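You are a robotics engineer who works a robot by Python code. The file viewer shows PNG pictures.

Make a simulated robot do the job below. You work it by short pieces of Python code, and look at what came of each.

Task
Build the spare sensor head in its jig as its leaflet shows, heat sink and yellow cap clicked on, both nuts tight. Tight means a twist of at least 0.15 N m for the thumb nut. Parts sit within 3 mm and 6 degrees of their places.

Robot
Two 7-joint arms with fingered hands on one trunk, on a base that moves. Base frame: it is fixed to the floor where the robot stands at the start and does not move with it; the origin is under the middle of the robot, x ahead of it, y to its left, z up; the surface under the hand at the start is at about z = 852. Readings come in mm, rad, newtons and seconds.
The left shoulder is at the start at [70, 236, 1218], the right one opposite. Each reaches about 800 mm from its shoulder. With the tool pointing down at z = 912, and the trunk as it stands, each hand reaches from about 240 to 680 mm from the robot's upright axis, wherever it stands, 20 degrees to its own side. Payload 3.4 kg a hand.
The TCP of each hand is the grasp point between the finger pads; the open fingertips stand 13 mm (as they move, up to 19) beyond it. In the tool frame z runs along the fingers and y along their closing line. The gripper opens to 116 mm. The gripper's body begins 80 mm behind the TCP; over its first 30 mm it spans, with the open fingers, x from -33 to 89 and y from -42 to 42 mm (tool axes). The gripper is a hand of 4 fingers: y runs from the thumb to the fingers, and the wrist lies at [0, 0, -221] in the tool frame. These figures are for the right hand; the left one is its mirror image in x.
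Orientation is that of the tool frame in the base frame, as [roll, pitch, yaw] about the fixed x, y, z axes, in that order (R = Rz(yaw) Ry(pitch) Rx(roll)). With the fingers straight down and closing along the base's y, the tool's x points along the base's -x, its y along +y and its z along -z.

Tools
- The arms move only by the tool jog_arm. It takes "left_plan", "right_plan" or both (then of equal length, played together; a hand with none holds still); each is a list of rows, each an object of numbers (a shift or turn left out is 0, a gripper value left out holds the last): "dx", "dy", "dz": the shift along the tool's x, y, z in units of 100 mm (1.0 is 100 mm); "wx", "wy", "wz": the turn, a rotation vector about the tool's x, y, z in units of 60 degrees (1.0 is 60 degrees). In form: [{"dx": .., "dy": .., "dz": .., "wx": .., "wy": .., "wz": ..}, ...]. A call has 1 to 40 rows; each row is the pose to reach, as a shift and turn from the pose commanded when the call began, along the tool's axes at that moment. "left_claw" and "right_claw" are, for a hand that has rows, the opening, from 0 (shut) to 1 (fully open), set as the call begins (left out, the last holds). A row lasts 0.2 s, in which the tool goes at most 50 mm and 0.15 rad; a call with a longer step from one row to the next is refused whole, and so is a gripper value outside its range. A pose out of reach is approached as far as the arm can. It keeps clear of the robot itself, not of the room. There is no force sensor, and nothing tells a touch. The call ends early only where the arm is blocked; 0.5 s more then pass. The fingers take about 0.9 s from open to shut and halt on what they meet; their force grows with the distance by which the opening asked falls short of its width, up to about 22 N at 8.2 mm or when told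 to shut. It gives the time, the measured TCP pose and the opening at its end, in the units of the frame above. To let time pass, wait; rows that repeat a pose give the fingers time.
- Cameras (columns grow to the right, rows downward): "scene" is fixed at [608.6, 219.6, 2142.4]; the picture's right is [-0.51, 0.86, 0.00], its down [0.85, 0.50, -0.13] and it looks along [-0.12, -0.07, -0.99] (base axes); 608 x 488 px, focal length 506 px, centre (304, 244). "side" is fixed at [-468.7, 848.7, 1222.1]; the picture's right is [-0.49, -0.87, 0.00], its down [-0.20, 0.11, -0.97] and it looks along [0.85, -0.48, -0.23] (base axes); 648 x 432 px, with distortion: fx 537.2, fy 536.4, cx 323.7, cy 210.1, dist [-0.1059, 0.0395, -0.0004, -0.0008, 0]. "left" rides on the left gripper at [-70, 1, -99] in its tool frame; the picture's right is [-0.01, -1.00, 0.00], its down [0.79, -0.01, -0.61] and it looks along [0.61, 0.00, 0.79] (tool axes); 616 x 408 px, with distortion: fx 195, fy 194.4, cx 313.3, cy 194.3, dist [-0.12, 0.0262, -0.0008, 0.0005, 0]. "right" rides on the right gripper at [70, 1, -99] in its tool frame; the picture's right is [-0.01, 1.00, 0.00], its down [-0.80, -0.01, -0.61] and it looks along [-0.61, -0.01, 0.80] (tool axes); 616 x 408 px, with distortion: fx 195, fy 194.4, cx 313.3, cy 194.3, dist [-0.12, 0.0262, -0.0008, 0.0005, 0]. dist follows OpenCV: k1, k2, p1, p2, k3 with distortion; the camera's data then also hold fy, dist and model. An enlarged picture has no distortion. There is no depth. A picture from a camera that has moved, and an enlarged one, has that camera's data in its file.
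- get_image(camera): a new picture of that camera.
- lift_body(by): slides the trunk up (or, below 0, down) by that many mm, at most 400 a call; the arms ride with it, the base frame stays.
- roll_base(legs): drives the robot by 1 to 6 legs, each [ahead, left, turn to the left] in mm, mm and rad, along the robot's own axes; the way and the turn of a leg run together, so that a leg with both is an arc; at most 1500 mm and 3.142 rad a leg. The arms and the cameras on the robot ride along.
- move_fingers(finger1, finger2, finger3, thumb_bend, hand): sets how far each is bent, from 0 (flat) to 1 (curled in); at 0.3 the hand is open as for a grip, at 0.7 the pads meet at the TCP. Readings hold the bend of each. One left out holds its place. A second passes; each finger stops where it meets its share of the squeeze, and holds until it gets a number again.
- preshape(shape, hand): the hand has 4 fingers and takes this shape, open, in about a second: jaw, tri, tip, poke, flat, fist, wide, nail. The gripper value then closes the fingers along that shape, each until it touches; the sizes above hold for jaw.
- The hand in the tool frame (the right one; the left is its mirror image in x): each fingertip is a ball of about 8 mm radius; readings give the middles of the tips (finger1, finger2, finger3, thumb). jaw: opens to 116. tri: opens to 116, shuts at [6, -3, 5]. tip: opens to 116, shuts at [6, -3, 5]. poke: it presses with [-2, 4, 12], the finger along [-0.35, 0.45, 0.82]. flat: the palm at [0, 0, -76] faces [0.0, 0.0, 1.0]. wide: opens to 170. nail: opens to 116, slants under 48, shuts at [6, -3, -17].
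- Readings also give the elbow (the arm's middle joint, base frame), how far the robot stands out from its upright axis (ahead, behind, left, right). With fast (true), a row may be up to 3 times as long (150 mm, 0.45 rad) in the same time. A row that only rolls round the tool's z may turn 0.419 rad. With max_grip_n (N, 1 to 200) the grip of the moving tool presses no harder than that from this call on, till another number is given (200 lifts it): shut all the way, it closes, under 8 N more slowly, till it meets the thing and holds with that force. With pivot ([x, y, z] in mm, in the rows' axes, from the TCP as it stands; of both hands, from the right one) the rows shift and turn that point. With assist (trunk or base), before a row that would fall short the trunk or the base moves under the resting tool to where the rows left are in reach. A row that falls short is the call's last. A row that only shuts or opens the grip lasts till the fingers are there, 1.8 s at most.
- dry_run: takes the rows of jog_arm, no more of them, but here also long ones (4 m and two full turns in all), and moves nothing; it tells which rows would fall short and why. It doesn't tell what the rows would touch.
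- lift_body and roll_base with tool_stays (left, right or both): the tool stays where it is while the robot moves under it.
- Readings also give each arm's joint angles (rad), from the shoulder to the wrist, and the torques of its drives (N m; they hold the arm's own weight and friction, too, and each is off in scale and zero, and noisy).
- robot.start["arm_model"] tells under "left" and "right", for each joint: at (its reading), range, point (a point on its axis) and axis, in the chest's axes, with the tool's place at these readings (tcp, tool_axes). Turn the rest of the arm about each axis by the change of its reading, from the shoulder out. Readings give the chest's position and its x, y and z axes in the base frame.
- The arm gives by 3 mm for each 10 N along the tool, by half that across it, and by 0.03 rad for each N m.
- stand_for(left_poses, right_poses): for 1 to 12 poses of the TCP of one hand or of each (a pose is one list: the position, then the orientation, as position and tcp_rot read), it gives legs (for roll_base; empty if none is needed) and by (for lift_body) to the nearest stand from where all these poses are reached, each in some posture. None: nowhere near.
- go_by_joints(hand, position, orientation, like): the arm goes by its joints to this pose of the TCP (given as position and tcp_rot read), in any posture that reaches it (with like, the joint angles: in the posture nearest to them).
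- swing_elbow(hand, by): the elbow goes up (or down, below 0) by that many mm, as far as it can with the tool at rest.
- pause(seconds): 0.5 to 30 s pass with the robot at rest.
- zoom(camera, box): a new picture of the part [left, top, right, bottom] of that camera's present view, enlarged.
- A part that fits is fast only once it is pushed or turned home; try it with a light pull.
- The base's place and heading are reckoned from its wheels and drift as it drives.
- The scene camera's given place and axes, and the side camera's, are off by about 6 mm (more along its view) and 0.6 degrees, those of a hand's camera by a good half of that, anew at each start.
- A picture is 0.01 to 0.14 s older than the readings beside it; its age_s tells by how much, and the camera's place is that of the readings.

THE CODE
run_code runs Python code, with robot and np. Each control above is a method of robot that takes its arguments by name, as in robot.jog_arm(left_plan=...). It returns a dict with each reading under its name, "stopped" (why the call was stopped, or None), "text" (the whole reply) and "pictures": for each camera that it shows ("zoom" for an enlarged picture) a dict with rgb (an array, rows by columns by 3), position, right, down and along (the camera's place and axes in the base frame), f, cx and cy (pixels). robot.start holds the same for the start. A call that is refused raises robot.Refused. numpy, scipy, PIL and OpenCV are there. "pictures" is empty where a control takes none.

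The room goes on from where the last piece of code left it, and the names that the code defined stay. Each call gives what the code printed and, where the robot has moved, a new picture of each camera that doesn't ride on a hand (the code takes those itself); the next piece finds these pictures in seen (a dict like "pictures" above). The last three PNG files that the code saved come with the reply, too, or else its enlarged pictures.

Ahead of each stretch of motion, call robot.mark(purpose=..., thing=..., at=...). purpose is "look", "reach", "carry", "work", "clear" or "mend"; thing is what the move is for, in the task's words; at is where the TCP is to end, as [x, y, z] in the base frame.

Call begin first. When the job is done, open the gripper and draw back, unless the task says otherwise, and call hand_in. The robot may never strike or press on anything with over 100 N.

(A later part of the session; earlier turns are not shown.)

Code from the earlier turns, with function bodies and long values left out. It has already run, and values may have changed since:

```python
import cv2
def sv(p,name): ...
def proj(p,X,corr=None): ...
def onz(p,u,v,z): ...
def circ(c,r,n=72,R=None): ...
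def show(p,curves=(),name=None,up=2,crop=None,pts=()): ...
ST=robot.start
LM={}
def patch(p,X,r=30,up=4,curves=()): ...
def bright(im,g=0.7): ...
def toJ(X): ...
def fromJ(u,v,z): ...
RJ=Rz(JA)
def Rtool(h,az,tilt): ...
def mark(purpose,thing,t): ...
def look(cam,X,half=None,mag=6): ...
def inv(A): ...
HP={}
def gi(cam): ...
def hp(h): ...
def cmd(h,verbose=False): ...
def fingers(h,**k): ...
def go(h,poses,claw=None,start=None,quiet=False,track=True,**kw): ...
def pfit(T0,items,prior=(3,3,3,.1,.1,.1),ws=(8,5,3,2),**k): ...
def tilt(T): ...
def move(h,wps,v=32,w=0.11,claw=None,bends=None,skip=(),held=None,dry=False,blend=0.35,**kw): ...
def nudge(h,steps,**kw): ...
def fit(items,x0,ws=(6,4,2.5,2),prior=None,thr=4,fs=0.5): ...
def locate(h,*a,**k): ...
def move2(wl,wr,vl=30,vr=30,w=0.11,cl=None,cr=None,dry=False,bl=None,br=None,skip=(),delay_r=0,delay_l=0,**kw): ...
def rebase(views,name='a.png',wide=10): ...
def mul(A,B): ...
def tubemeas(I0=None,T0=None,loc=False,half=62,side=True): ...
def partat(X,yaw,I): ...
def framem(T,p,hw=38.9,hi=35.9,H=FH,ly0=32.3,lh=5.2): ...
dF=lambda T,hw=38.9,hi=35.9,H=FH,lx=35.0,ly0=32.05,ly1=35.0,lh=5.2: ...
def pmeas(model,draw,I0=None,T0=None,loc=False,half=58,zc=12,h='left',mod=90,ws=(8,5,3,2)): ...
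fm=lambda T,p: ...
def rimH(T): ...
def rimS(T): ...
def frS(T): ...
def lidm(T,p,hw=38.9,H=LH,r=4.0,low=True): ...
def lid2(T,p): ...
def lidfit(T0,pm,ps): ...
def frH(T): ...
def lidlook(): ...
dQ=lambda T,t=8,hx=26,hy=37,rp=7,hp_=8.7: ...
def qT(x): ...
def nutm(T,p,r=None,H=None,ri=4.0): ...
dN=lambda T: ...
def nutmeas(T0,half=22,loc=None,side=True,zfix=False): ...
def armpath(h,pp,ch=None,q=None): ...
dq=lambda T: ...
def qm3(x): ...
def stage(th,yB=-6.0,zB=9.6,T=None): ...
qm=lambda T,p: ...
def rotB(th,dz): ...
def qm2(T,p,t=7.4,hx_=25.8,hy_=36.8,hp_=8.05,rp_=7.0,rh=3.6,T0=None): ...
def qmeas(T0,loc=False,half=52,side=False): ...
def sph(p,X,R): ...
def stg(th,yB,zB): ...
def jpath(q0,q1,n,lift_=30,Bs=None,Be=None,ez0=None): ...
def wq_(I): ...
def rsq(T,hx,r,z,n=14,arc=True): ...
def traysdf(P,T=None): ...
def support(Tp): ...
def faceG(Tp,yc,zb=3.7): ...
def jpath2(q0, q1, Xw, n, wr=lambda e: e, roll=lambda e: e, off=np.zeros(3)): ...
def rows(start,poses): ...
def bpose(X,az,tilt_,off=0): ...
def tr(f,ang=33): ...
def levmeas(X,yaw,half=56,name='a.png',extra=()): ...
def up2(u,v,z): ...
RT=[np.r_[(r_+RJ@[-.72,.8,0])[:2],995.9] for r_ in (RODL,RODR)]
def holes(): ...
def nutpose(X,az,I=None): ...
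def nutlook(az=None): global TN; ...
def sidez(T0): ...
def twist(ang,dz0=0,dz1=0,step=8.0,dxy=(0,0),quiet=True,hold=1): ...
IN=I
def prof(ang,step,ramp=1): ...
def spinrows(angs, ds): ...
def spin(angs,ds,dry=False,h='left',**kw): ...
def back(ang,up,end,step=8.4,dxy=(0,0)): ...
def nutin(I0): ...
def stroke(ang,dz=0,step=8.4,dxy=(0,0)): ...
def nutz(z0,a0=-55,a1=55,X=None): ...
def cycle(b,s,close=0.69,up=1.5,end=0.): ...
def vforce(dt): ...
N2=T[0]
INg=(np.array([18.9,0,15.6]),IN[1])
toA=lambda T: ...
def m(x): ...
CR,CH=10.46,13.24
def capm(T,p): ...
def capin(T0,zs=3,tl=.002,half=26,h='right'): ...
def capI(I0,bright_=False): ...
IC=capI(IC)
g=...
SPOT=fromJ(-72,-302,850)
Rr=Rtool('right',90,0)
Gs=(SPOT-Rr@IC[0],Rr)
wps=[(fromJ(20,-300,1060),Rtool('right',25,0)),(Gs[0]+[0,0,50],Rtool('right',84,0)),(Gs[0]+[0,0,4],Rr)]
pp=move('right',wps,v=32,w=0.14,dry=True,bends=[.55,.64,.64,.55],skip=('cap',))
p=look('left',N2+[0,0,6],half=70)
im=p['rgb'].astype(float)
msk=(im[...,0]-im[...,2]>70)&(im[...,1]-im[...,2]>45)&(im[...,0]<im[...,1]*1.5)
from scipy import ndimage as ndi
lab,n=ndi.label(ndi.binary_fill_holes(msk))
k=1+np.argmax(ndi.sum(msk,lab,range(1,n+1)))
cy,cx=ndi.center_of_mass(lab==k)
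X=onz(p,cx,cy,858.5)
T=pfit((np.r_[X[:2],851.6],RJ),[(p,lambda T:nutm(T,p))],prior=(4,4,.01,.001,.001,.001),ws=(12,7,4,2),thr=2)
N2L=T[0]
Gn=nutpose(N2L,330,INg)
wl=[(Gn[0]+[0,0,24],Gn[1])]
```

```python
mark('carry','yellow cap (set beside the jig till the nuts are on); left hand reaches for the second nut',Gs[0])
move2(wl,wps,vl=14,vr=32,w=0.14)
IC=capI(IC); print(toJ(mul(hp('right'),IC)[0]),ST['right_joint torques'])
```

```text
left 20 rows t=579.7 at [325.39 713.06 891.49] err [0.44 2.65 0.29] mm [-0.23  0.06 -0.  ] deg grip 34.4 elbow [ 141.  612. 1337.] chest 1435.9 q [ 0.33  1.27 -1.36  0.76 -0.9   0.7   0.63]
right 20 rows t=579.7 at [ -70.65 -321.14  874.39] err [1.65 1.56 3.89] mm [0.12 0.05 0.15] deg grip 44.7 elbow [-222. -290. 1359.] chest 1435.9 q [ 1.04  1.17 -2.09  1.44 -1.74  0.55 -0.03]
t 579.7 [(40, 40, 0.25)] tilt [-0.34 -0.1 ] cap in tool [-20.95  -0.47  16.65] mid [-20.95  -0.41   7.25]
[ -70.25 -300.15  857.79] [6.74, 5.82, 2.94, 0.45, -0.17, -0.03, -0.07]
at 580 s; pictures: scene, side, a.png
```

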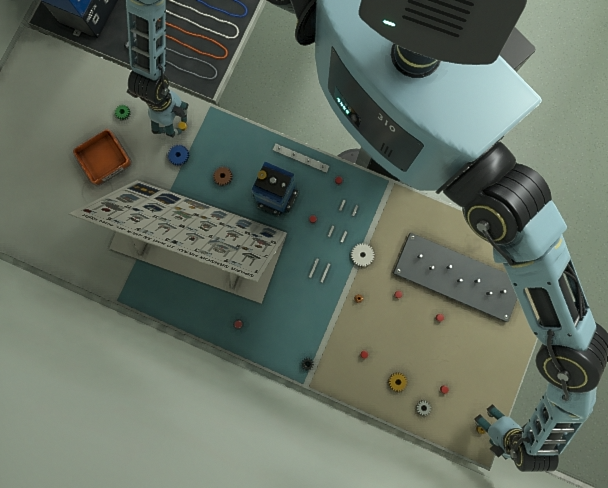

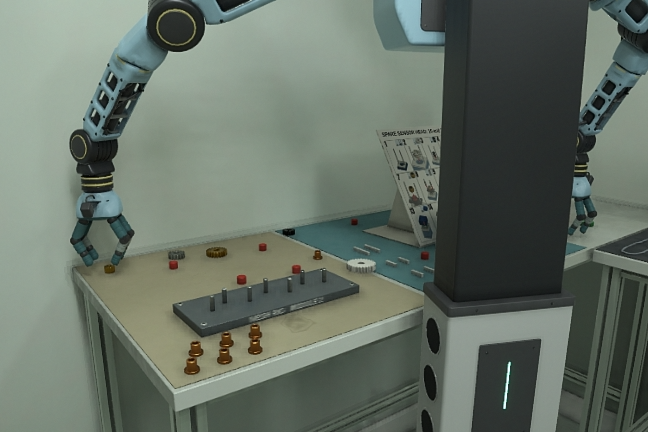

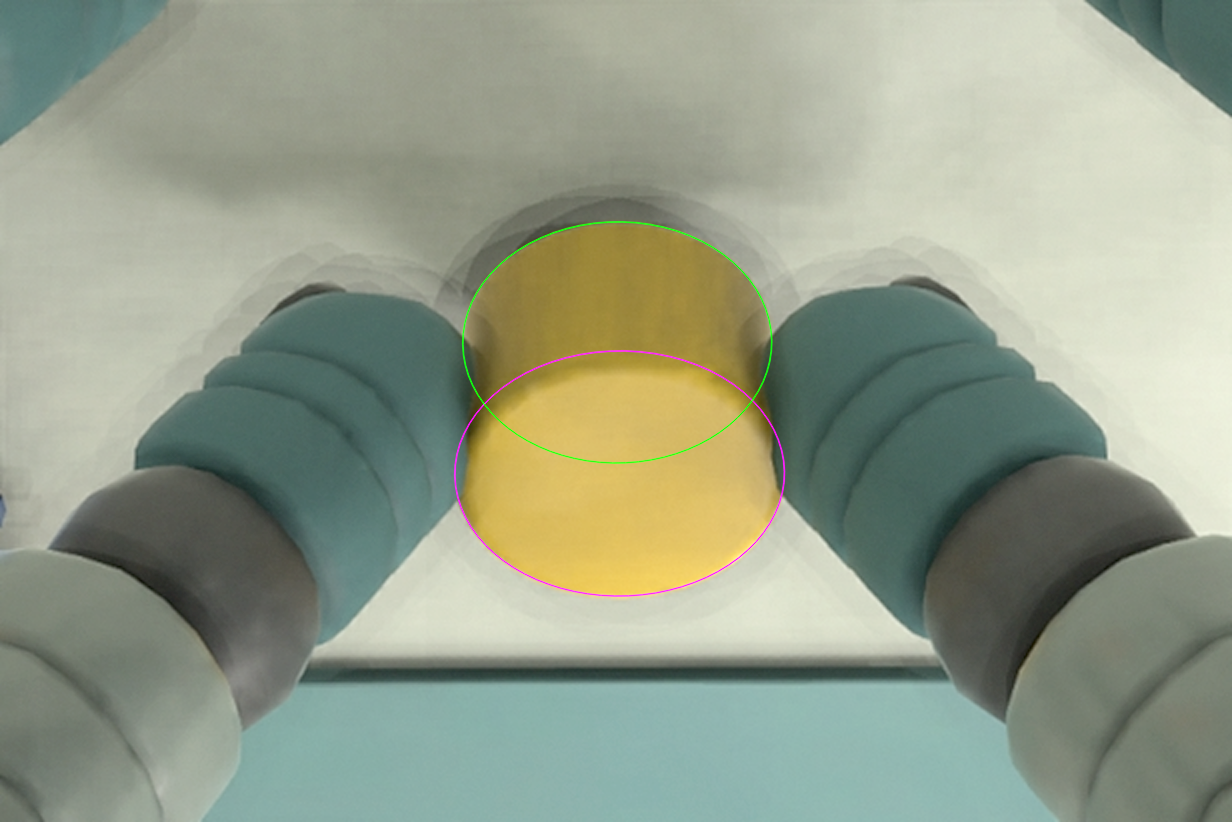

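```python
TC=mul(hp('right'),IC); ps=look('side',TC[0]+[0,0,6])
tips=[hp('right')[0]+hp('right')[1]@np.array(t) for t in ST['right_fingertips']]
sv(bright(patch(ps,TC[0]+[0,0,6],r=110,up=4,curves=[circ(TC[0],CR),circ(TC[0]+[0,0,CH],CR),circ(np.r_[TC[0][:2],850],CR)]+[circ(t,8) for t in tips])),'a.png')
cmd('right',verbose=True); print(HP['right']['A'][0],HP['right']['B'][0])
```

```text
meas-cmd [-1.13 -0.82 -2.33] mm [-0.09 -0.06 -0.08] deg
  meas-cmd [0.72 0.52 1.49] mm [ 0.03 -0.01  0.08] deg
[ 351.01 -338.35  874.6 ] [ 352.27 -337.46  874.18]
at 580 s; pictures: a.png
```

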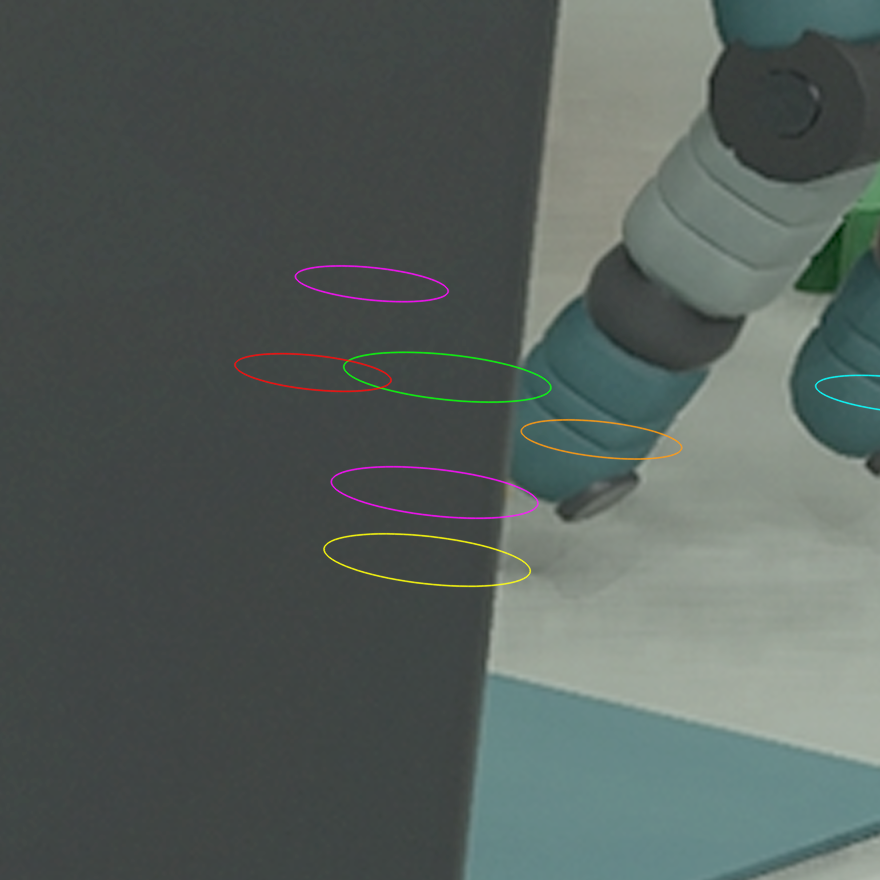

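```python
nudge('right',[[0,0,-4],[0,0,-6.8],[0,0,-8.0]]); print(ST['right_joint torques'])
IC=capI(IC)
fingers('right',finger2=0.59,finger3=0.59); print(ST['right_joint torques'])
TC,IC=capin(mul(hp('right'),IC))
```

```text
right 3 rows t=580.7 at [ -70.15 -321.46  864.91] err [1.26 0.26 0.02] mm [ 0.06 -0.03  0.07] deg grip 44.7 elbow [-223. -289. 1349.] chest 1435.9 q [ 1.01  1.14 -2.09  1.4  -1.72  0.53 -0.05]
[6.83, 5.1, 3.04, 0.12, -0.12, -0.04, -0.11]
t 580.7 [(40, 40, 0.32)] tilt [ 0.52 -0.78] cap in tool [-21.18  -0.38  16.58] mid [-21.07  -0.46   7.18]
t 581.6 bend [0.55, 0.59, 0.59, 0.55] tips [[18.2, 29.7, 5.0], [-19.3, 23.6, 5.3], [-19.2, -23.5, 4.7], [17.7, -31.0, 5.2]] w 44.7
[7.09, 6.06, 2.86, 0.32, -0.15, 0.03, -0.02]
[ -70.14 -300.52  848.58] [(39, 40, 0.25)] tilt [ 0.54 -0.76] in tool [-21.07  -0.33  16.2 ]
at 582 s; pictures: scene, side, a.png
```

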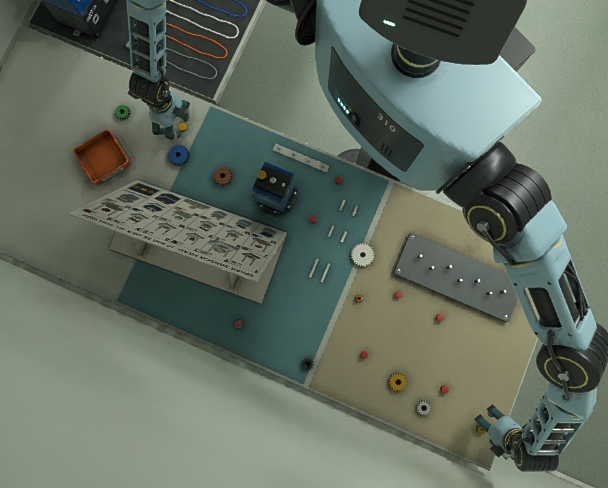

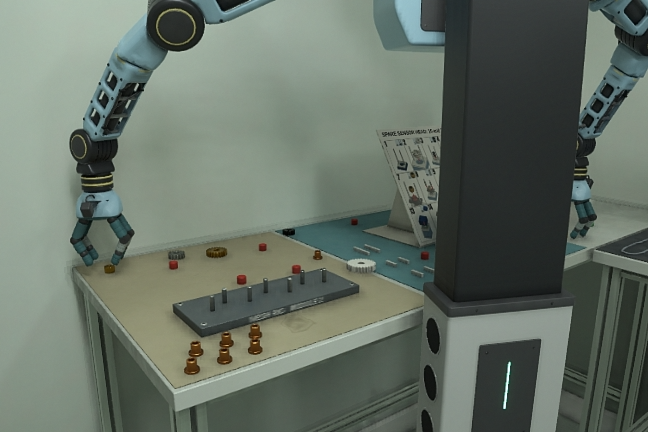

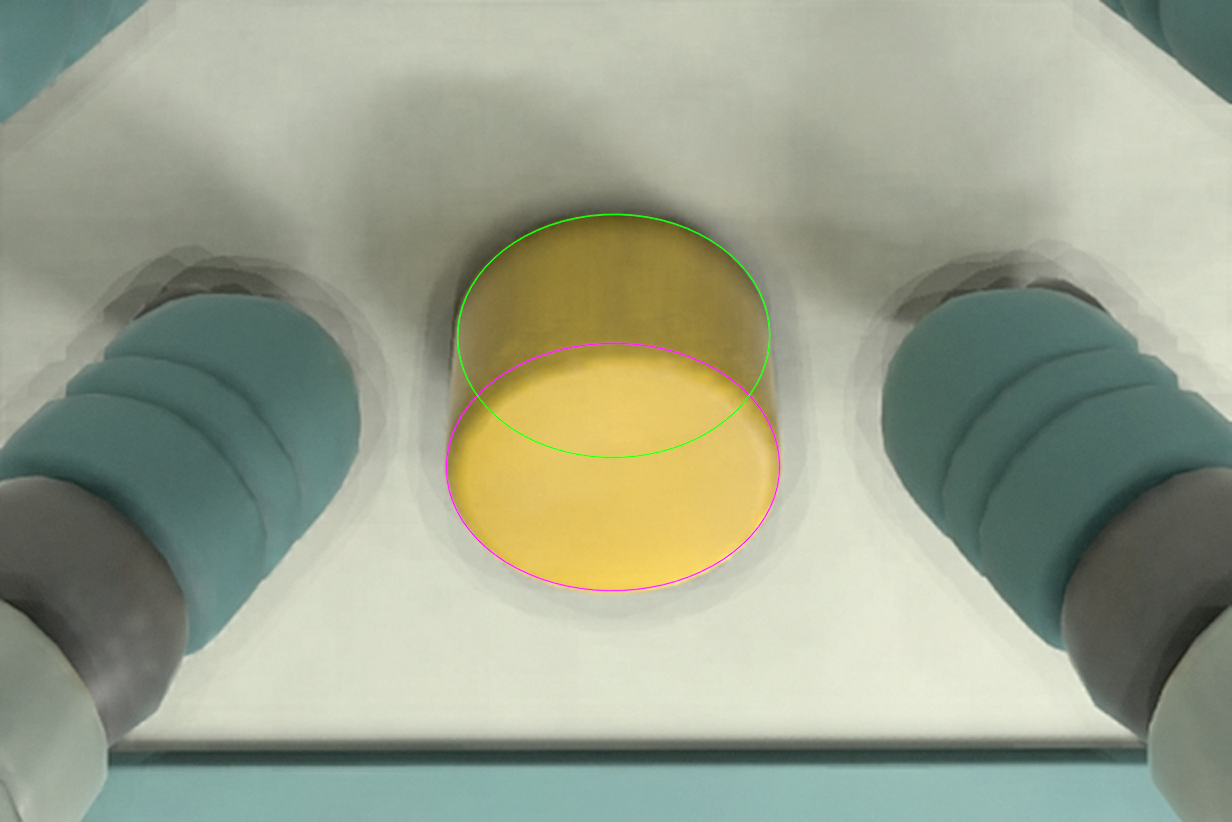

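```python
def nutI(T0,zs=3,tl=.003,half=26,ws=(22,12,7,4,2),extra=[]):
    H=hp('left'); pm=look('left',T0[0]+[0,0,6],half=half)
    T=pfit(T0,[(pm,lambda T:nutm(T,pm))],prior=(3,3,zs,tl,tl,.01),ws=ws,thr=2); I=mul(inv(H),T)
    im=show(pm,dN(T)+extra).astype(float); sv(np.clip((im/255)**0.7*290,0,255).astype(np.uint8),'a.png')
    print('t',ST['time_s'],fit.info,'nut in tool',I[0].round(2),'world',toJ(T[0]),'tilt',tilt(T)); nutI.p=pm; return T,I
T2,I2=nutI((N2L,RJ),half=36)
INg=(np.array([18.9,0,16.6]),IN[1]); Gn=nutpose(T2[0],330,INg)
mark('reach','second brass thumb nut',Gn[0])
move('left',[Gn],v=8)
T2,I2=nutI((T2[0],RJ)); print(ST['left_joint torques'],ST['left_fingertips'])
```

```text
t 581.6 [(111, 114, 0.29)] nut in tool [18.73  1.5  41.13] world [340.75 702.23 850.9 ] tilt [ 0.01 -0.02]
left 8 rows t=583.4 at [324.85 710.03 867.66] err [ 0.77 -0.49  0.78] mm [ 0.17 -0.03  0.09] deg grip 34.4 elbow [ 146.  593. 1313.] chest 1435.9 q [ 0.32  1.16 -1.35  0.62 -0.89  0.7   0.58]
t 583.4 [(112, 114, 0.35)] nut in tool [18.8  -0.58 17.74] world [341.45 701.26 849.88] tilt [ 0.04 -0.03]
[3.95, 12.68, 1.31, -3.02, -0.1, -0.07, -0.02] [[-19.5, 25.8, 5.4], [19.1, 24.6, 4.0], [18.4, -26.1, 5.9], [-19.3, -25.5, 5.2]]
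at 583 s; pictures: scene, side, a.png
```

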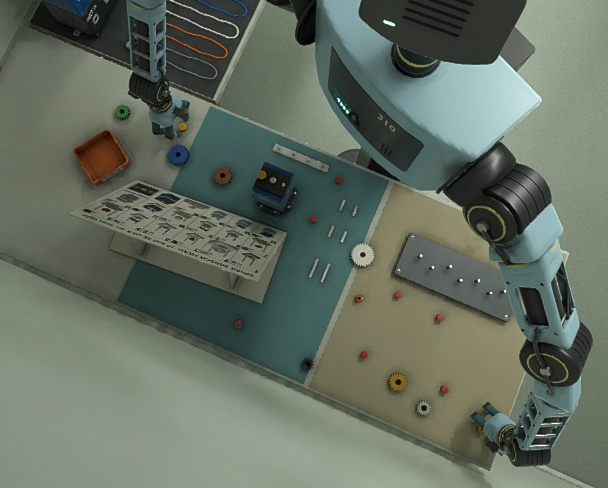

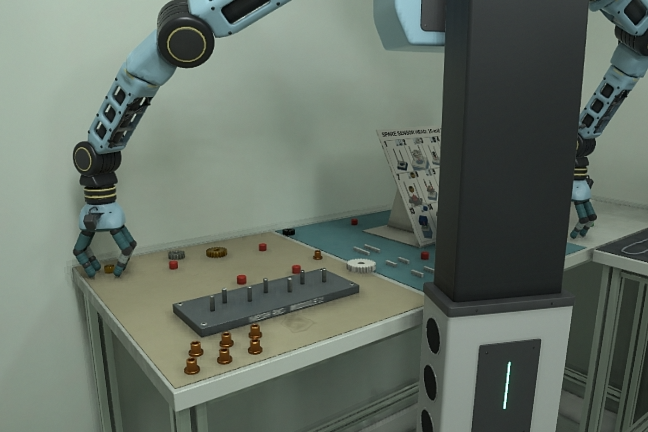

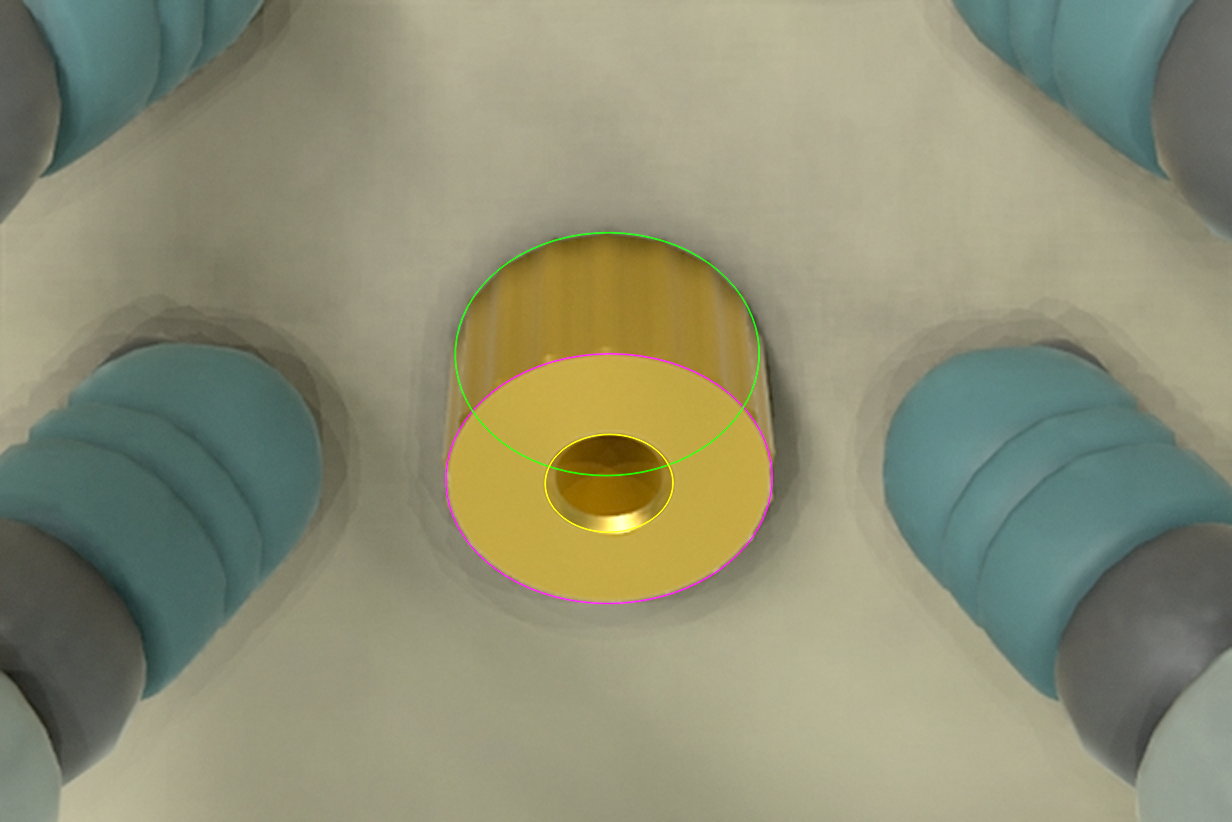

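```python
C=cmd('left'); go('left',[(C[0]+C[1]@[0.5,-0.5,1.55],C[1])],start=C)
T2,I2=nutI((T2[0],RJ))
fingers('left',finger2=0.72,finger3=0.72); print(ST['left_joint torques'])
T2,I2=nutI((T2[0],RJ),tl=.05)
```

```text
left 1 rows t=583.9 at [325.08 711.08 867.15] err [-0.17  0.51  1.44] mm [ 0.15 -0.06 -0.07] deg grip 34.4 elbow [ 144.  588. 1307.] chest 1435.9 q [ 0.33  1.14 -1.34  0.58 -0.88  0.71  0.56]
t 583.9 [(111, 114, 0.34)] nut in tool [18.9   0.63 16.17] world [341.16 701.18 850.95] tilt [ 0.02 -0.03]
t 584.8 bend [0.58, 0.64, 0.64, 0.58] tips [[-19.5, 25.8, 5.4], [18.6, 16.0, 5.6], [18.7, -17.3, 6.0], [-19.3, -25.5, 5.2]] w 35.5
[3.26, 13.67, 1.4, -2.56, -0.05, -0.01, -0.06]
t 584.8 [(107, 114, 0.39)] nut in tool [18.67 -0.16 16.17] world [341.46 701.71 851.02] tilt [ 0.05 -0.06]
at 585 s; pictures: scene, side, a.png
```

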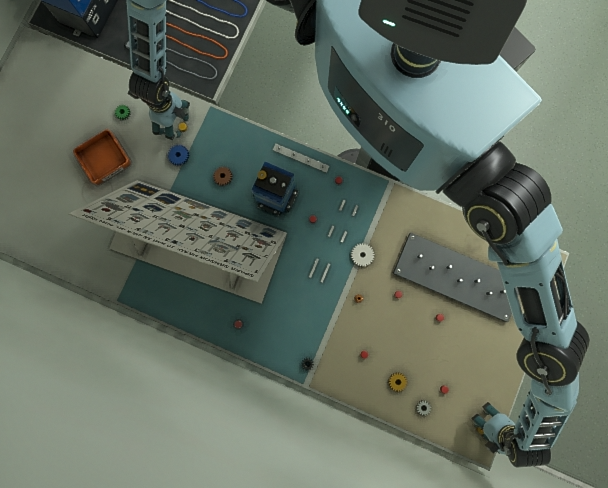

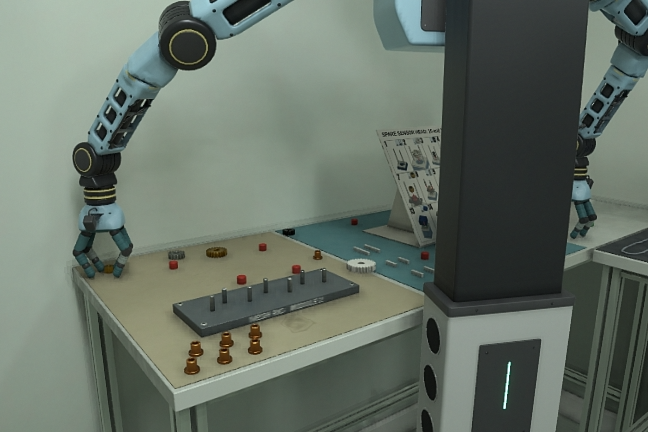

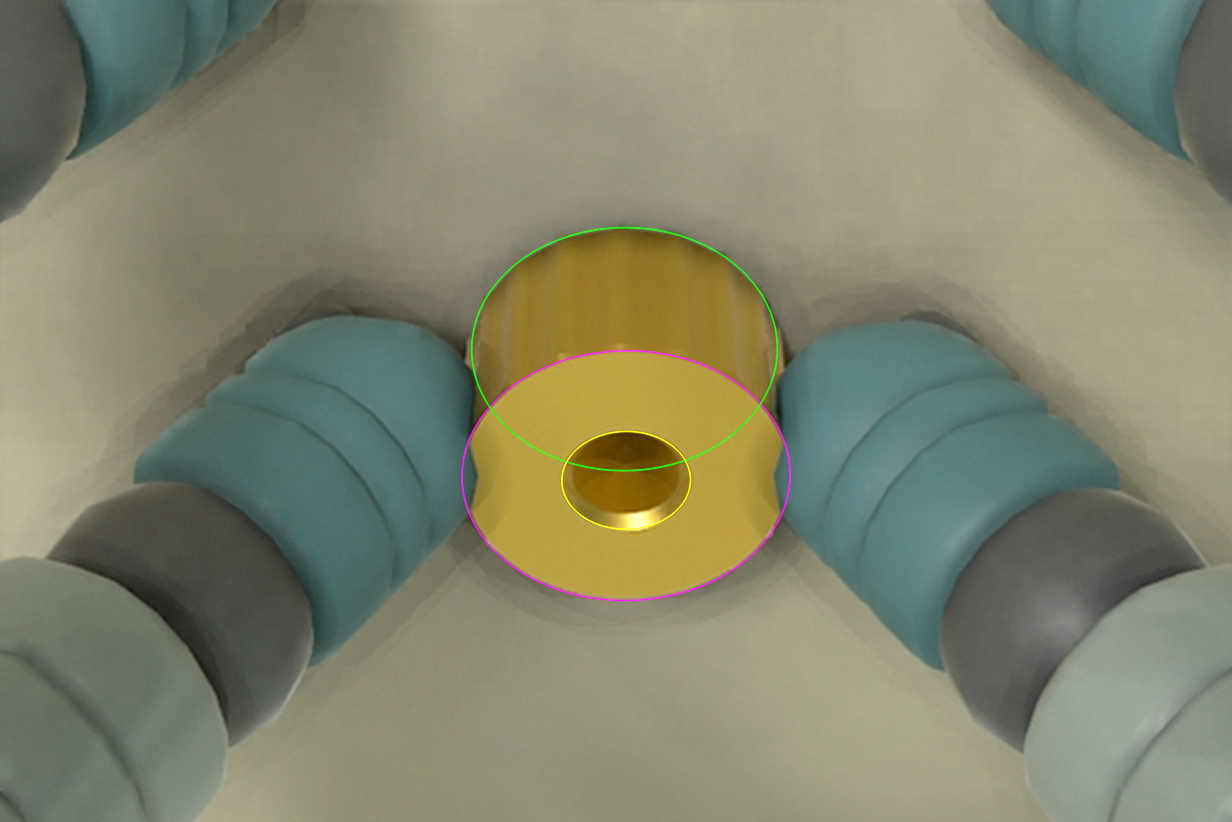

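```python
H=hp('left'); AZ2=297
Hov=nutpose(np.r_[RT[0][:2],1014.],AZ2,I2); print(toJ(Hov[0]))
wl=[(H[0]+[0,0,25],H[1]),(fromJ(305,665,945),Rtool('left',328,0)),(fromJ(255,500,990),Rtool('left',320,0)),(fromJ(200,300,1020),Rtool('left',310,0)),(fromJ(90,140,1036),Rtool('left',302,0)),Hov]
pp=move('left',wl,v=36,dry=True,bends=[.58,.64,.64,.58],skip=('nut2',)); print(armpath('left',pp)); print(np.array([toJ(p[0]) for p in pp]).round(0)[[0,1,2,3,-5,-4,-3,-2]])
```

```text
[  -9.39   44.88 1030.17]
clear [(4.8, 'table', 0, [19.0, 17.0, 5.0]), (21.7, 'rodL', 24, [19.0, 17.0, 5.0]), (24.9, 'plate', 25, [19.0, 17.0, 5.0]), (40.7, 'tubeJ', 25, [19.0, 17.0, 5.0])]
27 every row is in reach [ 0.61  0.05 -1.51  1.83 -2.51  1.78  2.58] 0.0 elbow [ 130.  313. 1213.]
((72, 'wall', 0), array([ 0.61,  0.05, -1.51,  1.83, -2.51,  1.78,  2.58]), array([ 130.,  313., 1213.]))
[[ 325.  711.  873.]
 [ 325.  710.  890.]
 [ 317.  693.  912.]
 [ 308.  670.  937.]
 [  29.   81. 1032.]
 [   8.   61. 1031.]
 [  -5.   49. 1030.]
 [  -9.   45. 1030.]]
at 585 s; pictures: scene, side
```

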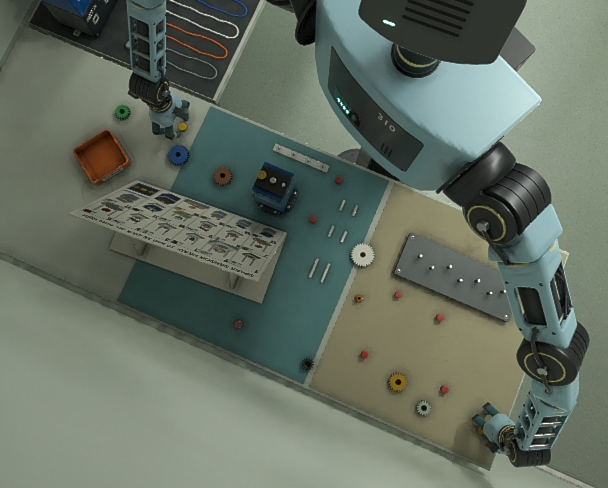

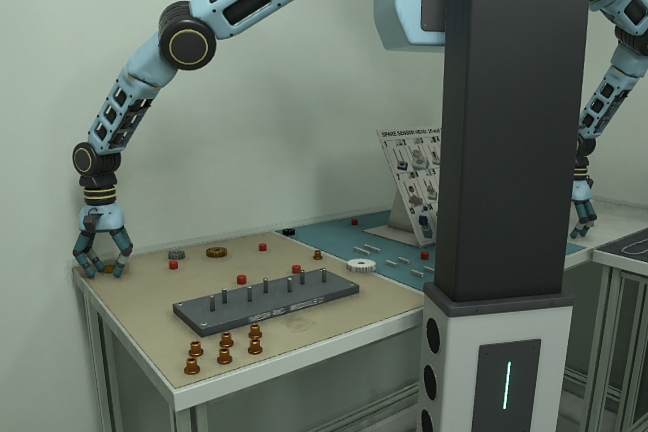

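```python
mark('carry','second brass thumb nut',nutpose(np.r_[RT[0][:2],988.5],AZ2,I2)[0])
move('left',wl,v=36)
T2,I2=nutI(mul(hp('left'),I2),tl=.05,half=40,ws=(12,7,4,2))
p=gi('left'); sv(p['rgb'],'b.png'); print(ST['left_joint torques'],ST['left_fingertips'])
```

```text
left 27 rows t=590.9 at [ -10.73   43.98 1029.67] err [-1.2  -1.07  0.38] mm [-0.15 -0.01  0.02] deg grip 35.5 elbow [ 129.  316. 1208.] chest 1434.3 q [ 0.61  0.04 -1.51  1.84 -2.52  1.78  2.58]
t 590.9 [(105, 114, 0.28)] nut in tool [18.18 -0.17 16.88] world [  -2.36   27.8  1012.83] tilt [1.81 0.25]
[5.6, -5.57, 3.26, 3.75, 0.01, 0.04, -0.04] [[-19.5, 25.8, 5.4], [18.6, 16.0, 5.6], [18.7, -17.3, 6.0], [-19.3, -25.5, 5.2]]
at 591 s; pictures: scene, side, a.png, b.png
```

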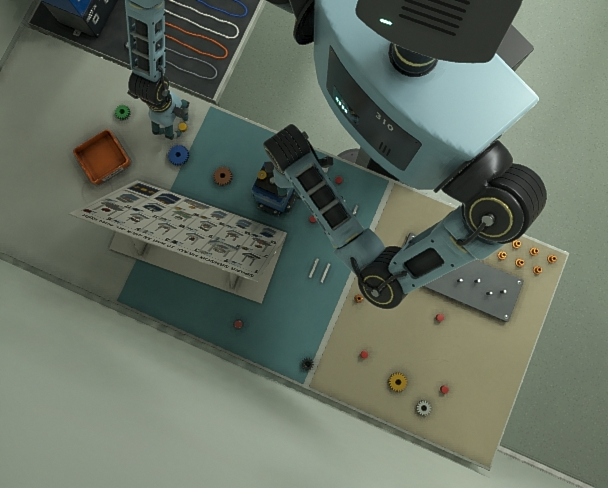

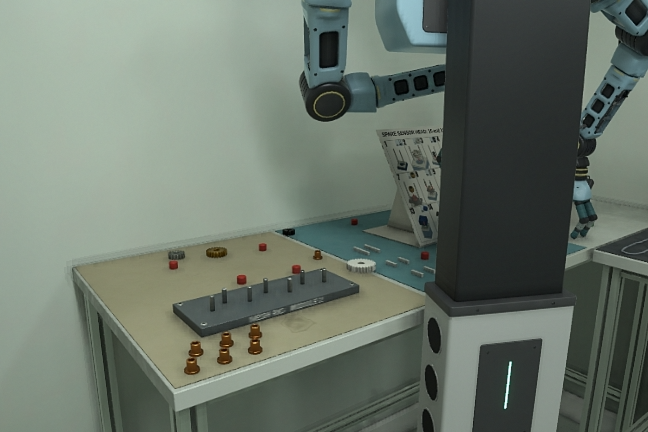

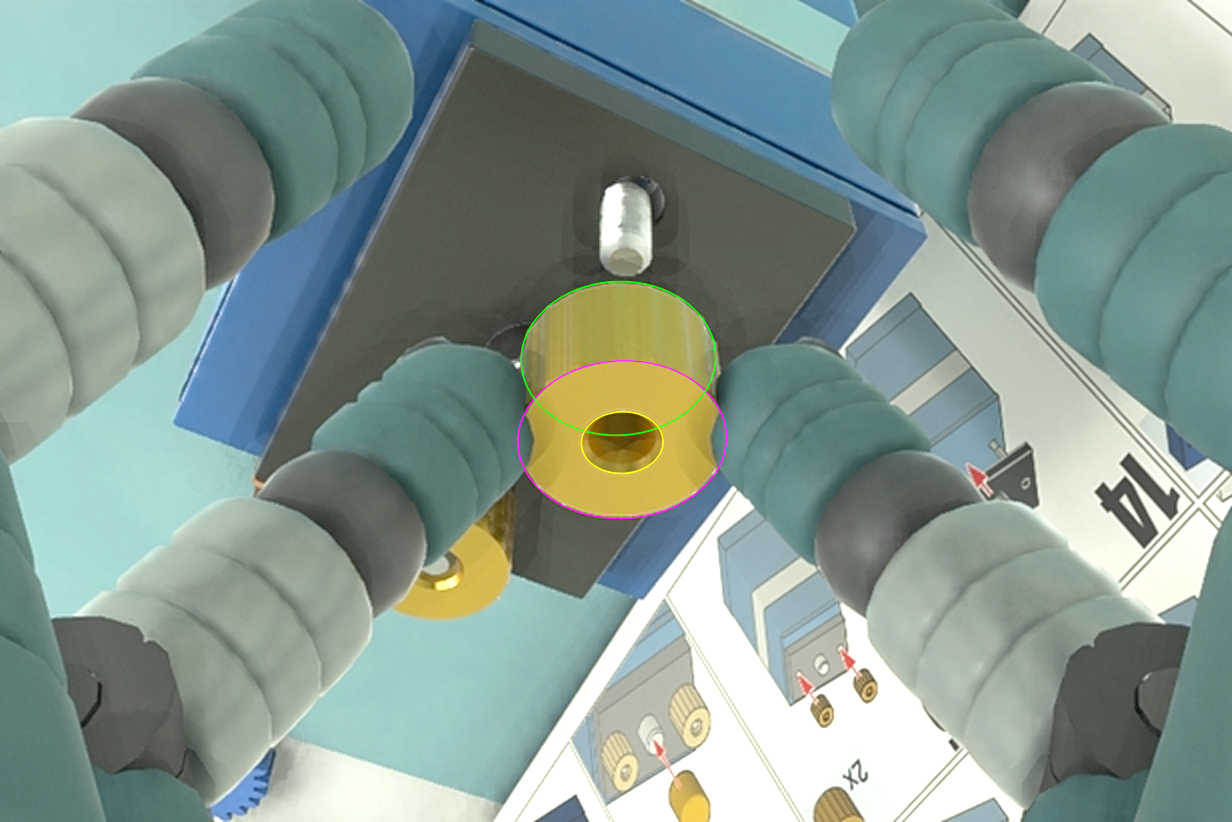

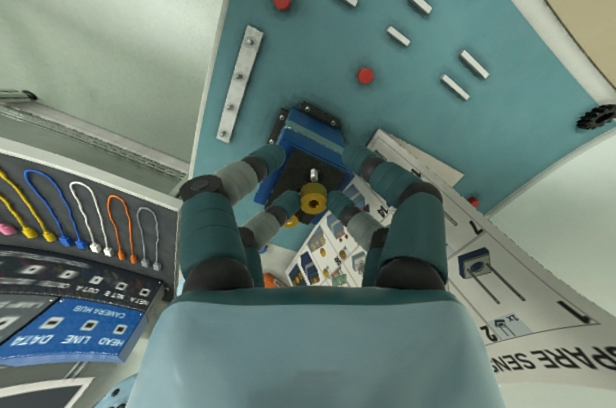

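```python
pj=look('left',fromJ(0,0,865),half=80)
rebase([('left',pj,['jl_f','jl_n','jn_l','jn_r'])],name='b.png',wide=7)
locate('left',look('left',fromJ(0,0,865),half=80))
ROD_=RT[0].copy()
pm=look('left',np.r_[ROD_[:2],998.],half=22)
T2=mul(hp('left'),I2)
im=show(pm,[circ(ROD_,1.7),circ(ROD_-[0,0,1.3],2.9),circ(np.r_[ROD_[:2],984.0],2.9)]+dN(T2)[:2]); sv(im,'a.png'); print(toJ(T2[0]),toJ(ROD_))
```

```text
base correction [ 0.97 -2.74] 0.15 [('l', 'jl_f', 0.4), ('l', 'jl_n', 0.1), ('l', 'jn_l', 0.2), ('l', 'jn_r', 0.4)]
locate left [('jl_f', 0.1), ('jl_n', 0.4), ('jn_l', 0.3), ('jn_r', 0.1)] shift [-0.18  0.56  1.64] mm [-0.01  0.02  0.16] deg
[  -0.93   27.1  1014.47] [ -0.77  28.32 995.9 ]
at 591 s; pictures: b.png, a.png
```

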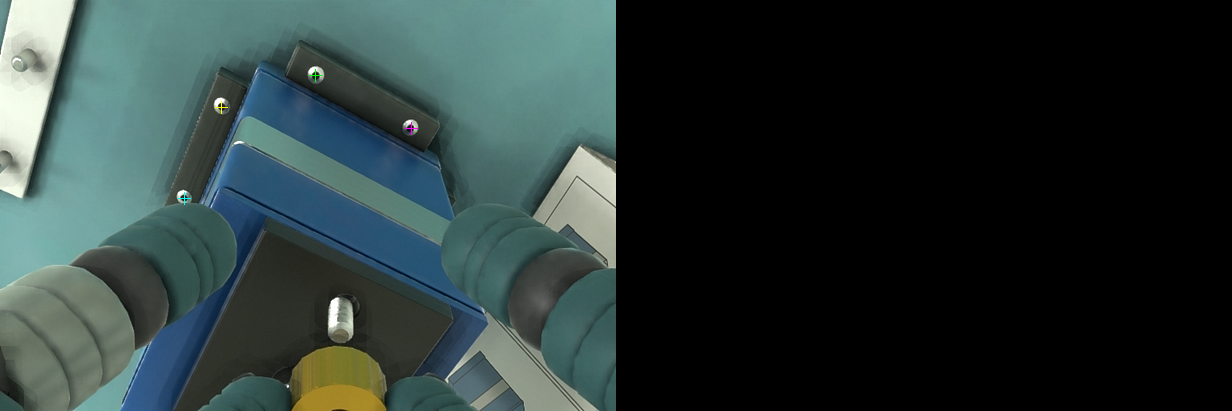

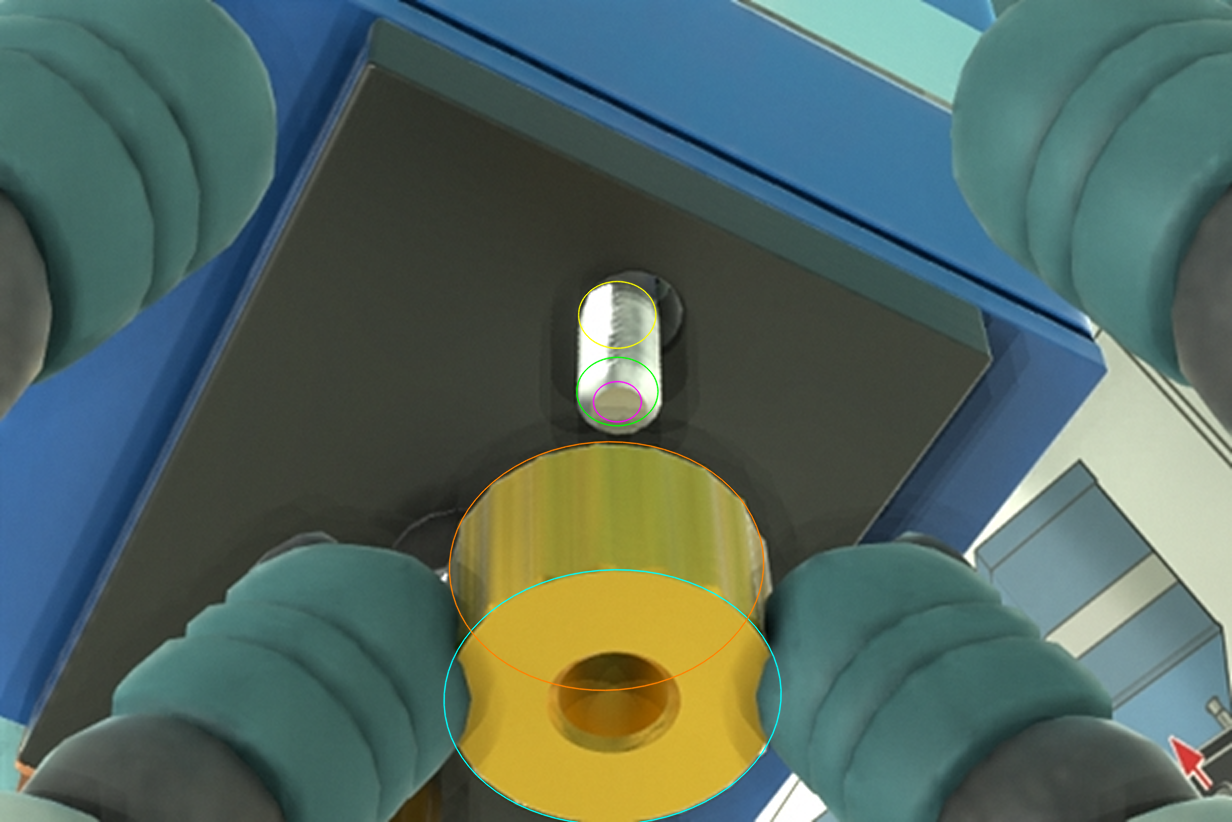

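```python
RL=fromJ(-0.6,28.1,995.9)
d=RL-T2[0]; d[2]=998.3-T2[0][2]; print(RJ.T@d)
C=cmd('left'); go('left',[(C[0]+d*np.array([f,f,g]),C[1]) for f,g in ((.5,.25),(1,.65),(1,.92),(1,1))],start=C)
locate('left',look('left',fromJ(0,0,865),half=80))
T2,I2=nutI(mul(hp('left'),I2),tl=.05,half=26,ws=(12,7,4,2),extra=[circ(np.r_[RL[:2],984.0],2.9)]); print('off',RJ.T@(T2[0]-RL))
```

```text
[  0.33   1.   -16.17]
left 4 rows t=592.9 at [  -9.29   45.75 1014.82] err [-0.41  1.49 -0.32] mm [-0.09 -0.05 -0.13] deg grip 35.5 elbow [ 128.  319. 1207.] chest 1434.3 q [ 0.6   0.06 -1.53  1.81 -2.53  1.74  2.57]
locate left [('jl_f', 0.1), ('jl_n', 0.5), ('jn_l', 0.4)] shift [0.48 0.14 1.17] mm [-0.02 -0.    0.09] deg
t 592.9 [(98, 114, 0.38)] nut in tool [18.45 -0.19 17.2 ] world [ -0.18  29.43 998.86] tilt [1.63 0.37]
off [0.42 1.33 2.96]
at 593 s; pictures: scene, side, a.png
```

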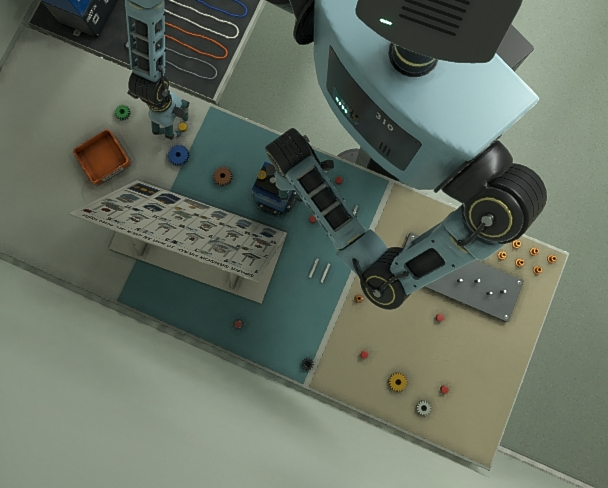

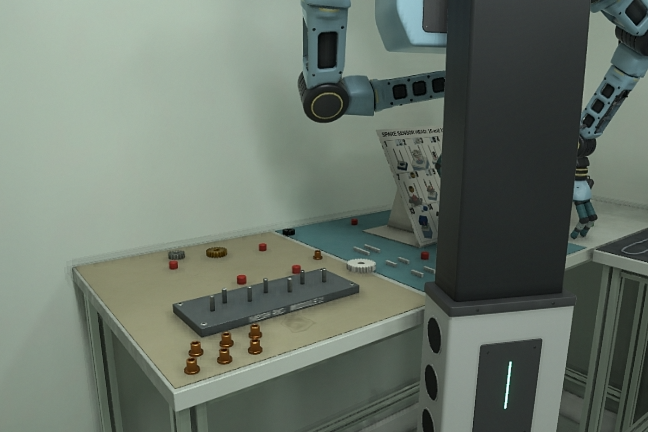

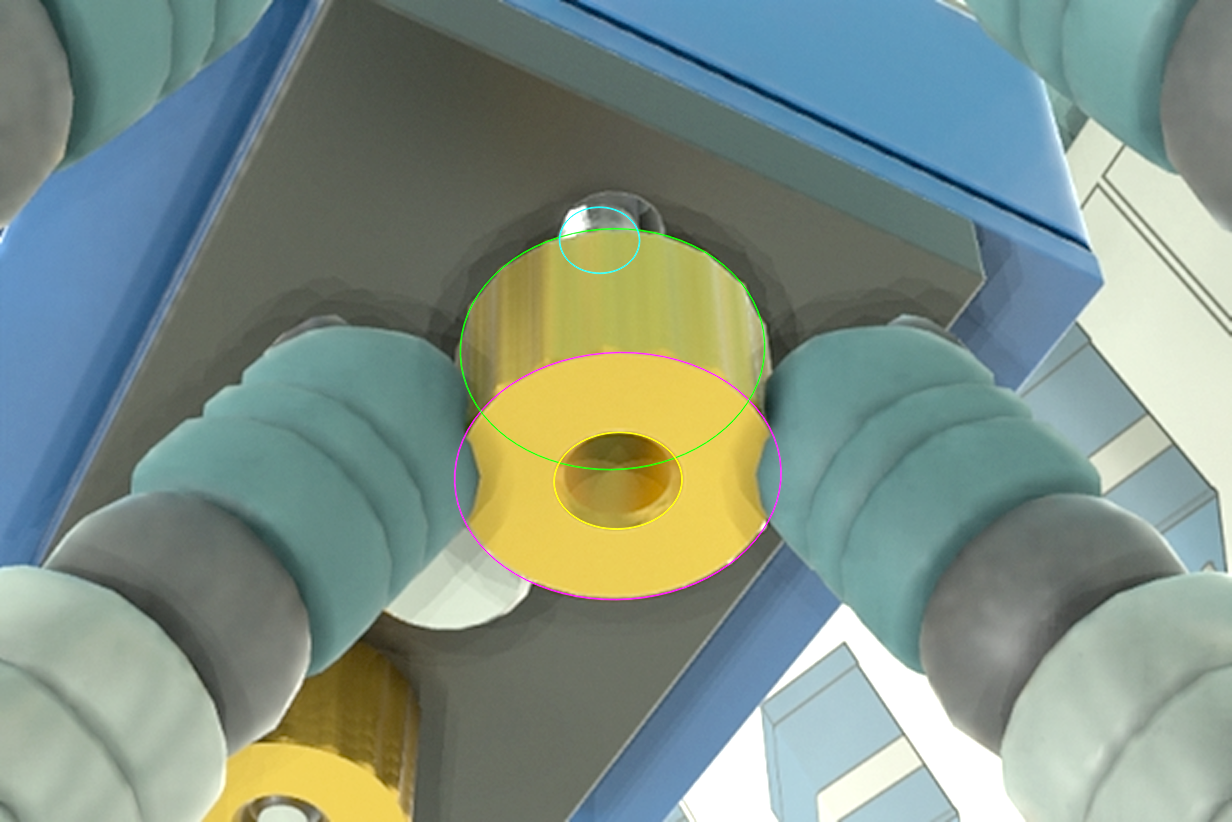

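```python
nudge('left',[[-0.4,-0.8,-1.0],[-0.4,-0.8,-3.2],[-0.4,-0.8,-5.8]]); print(ST['left_joint torques'])
locate('left',look('left',fromJ(0,0,865),half=80))
T2,I2=nutI(mul(hp('left'),I2),tl=.05,half=26,ws=(12,7,4,2),extra=[circ(np.r_[RL[:2],984.0],2.9)]); print('off',RJ.T@(T2[0]-RL))
```

```text
left 3 rows t=593.9 at [  -9.08   44.44 1007.09] err [ 0.21  0.07 -2.77] mm [ 0.1   0.03 -0.12] deg grip 35.5 elbow [ 128.  318. 1209.] chest 1434.3 q [ 0.59  0.06 -1.54  1.8  -2.54  1.72  2.57]
[5.46, -4.5, 2.98, 3.45, -0.07, 0.0, -0.07]
locate left [('jl_f', 0.2), ('jl_n', 0.4), ('jn_l', 0.5)] shift [-0.08  0.89  3.65] mm [0.01 0.04 0.03] deg
t 593.9 [(99, 114, 0.35)] nut in tool [18.2  -0.05 17.05] world [ -0.71  29.13 993.71] tilt [ 2.33 -0.36]
off [-0.11  1.03 -2.19]
at 594 s; pictures: scene, side, a.png
```

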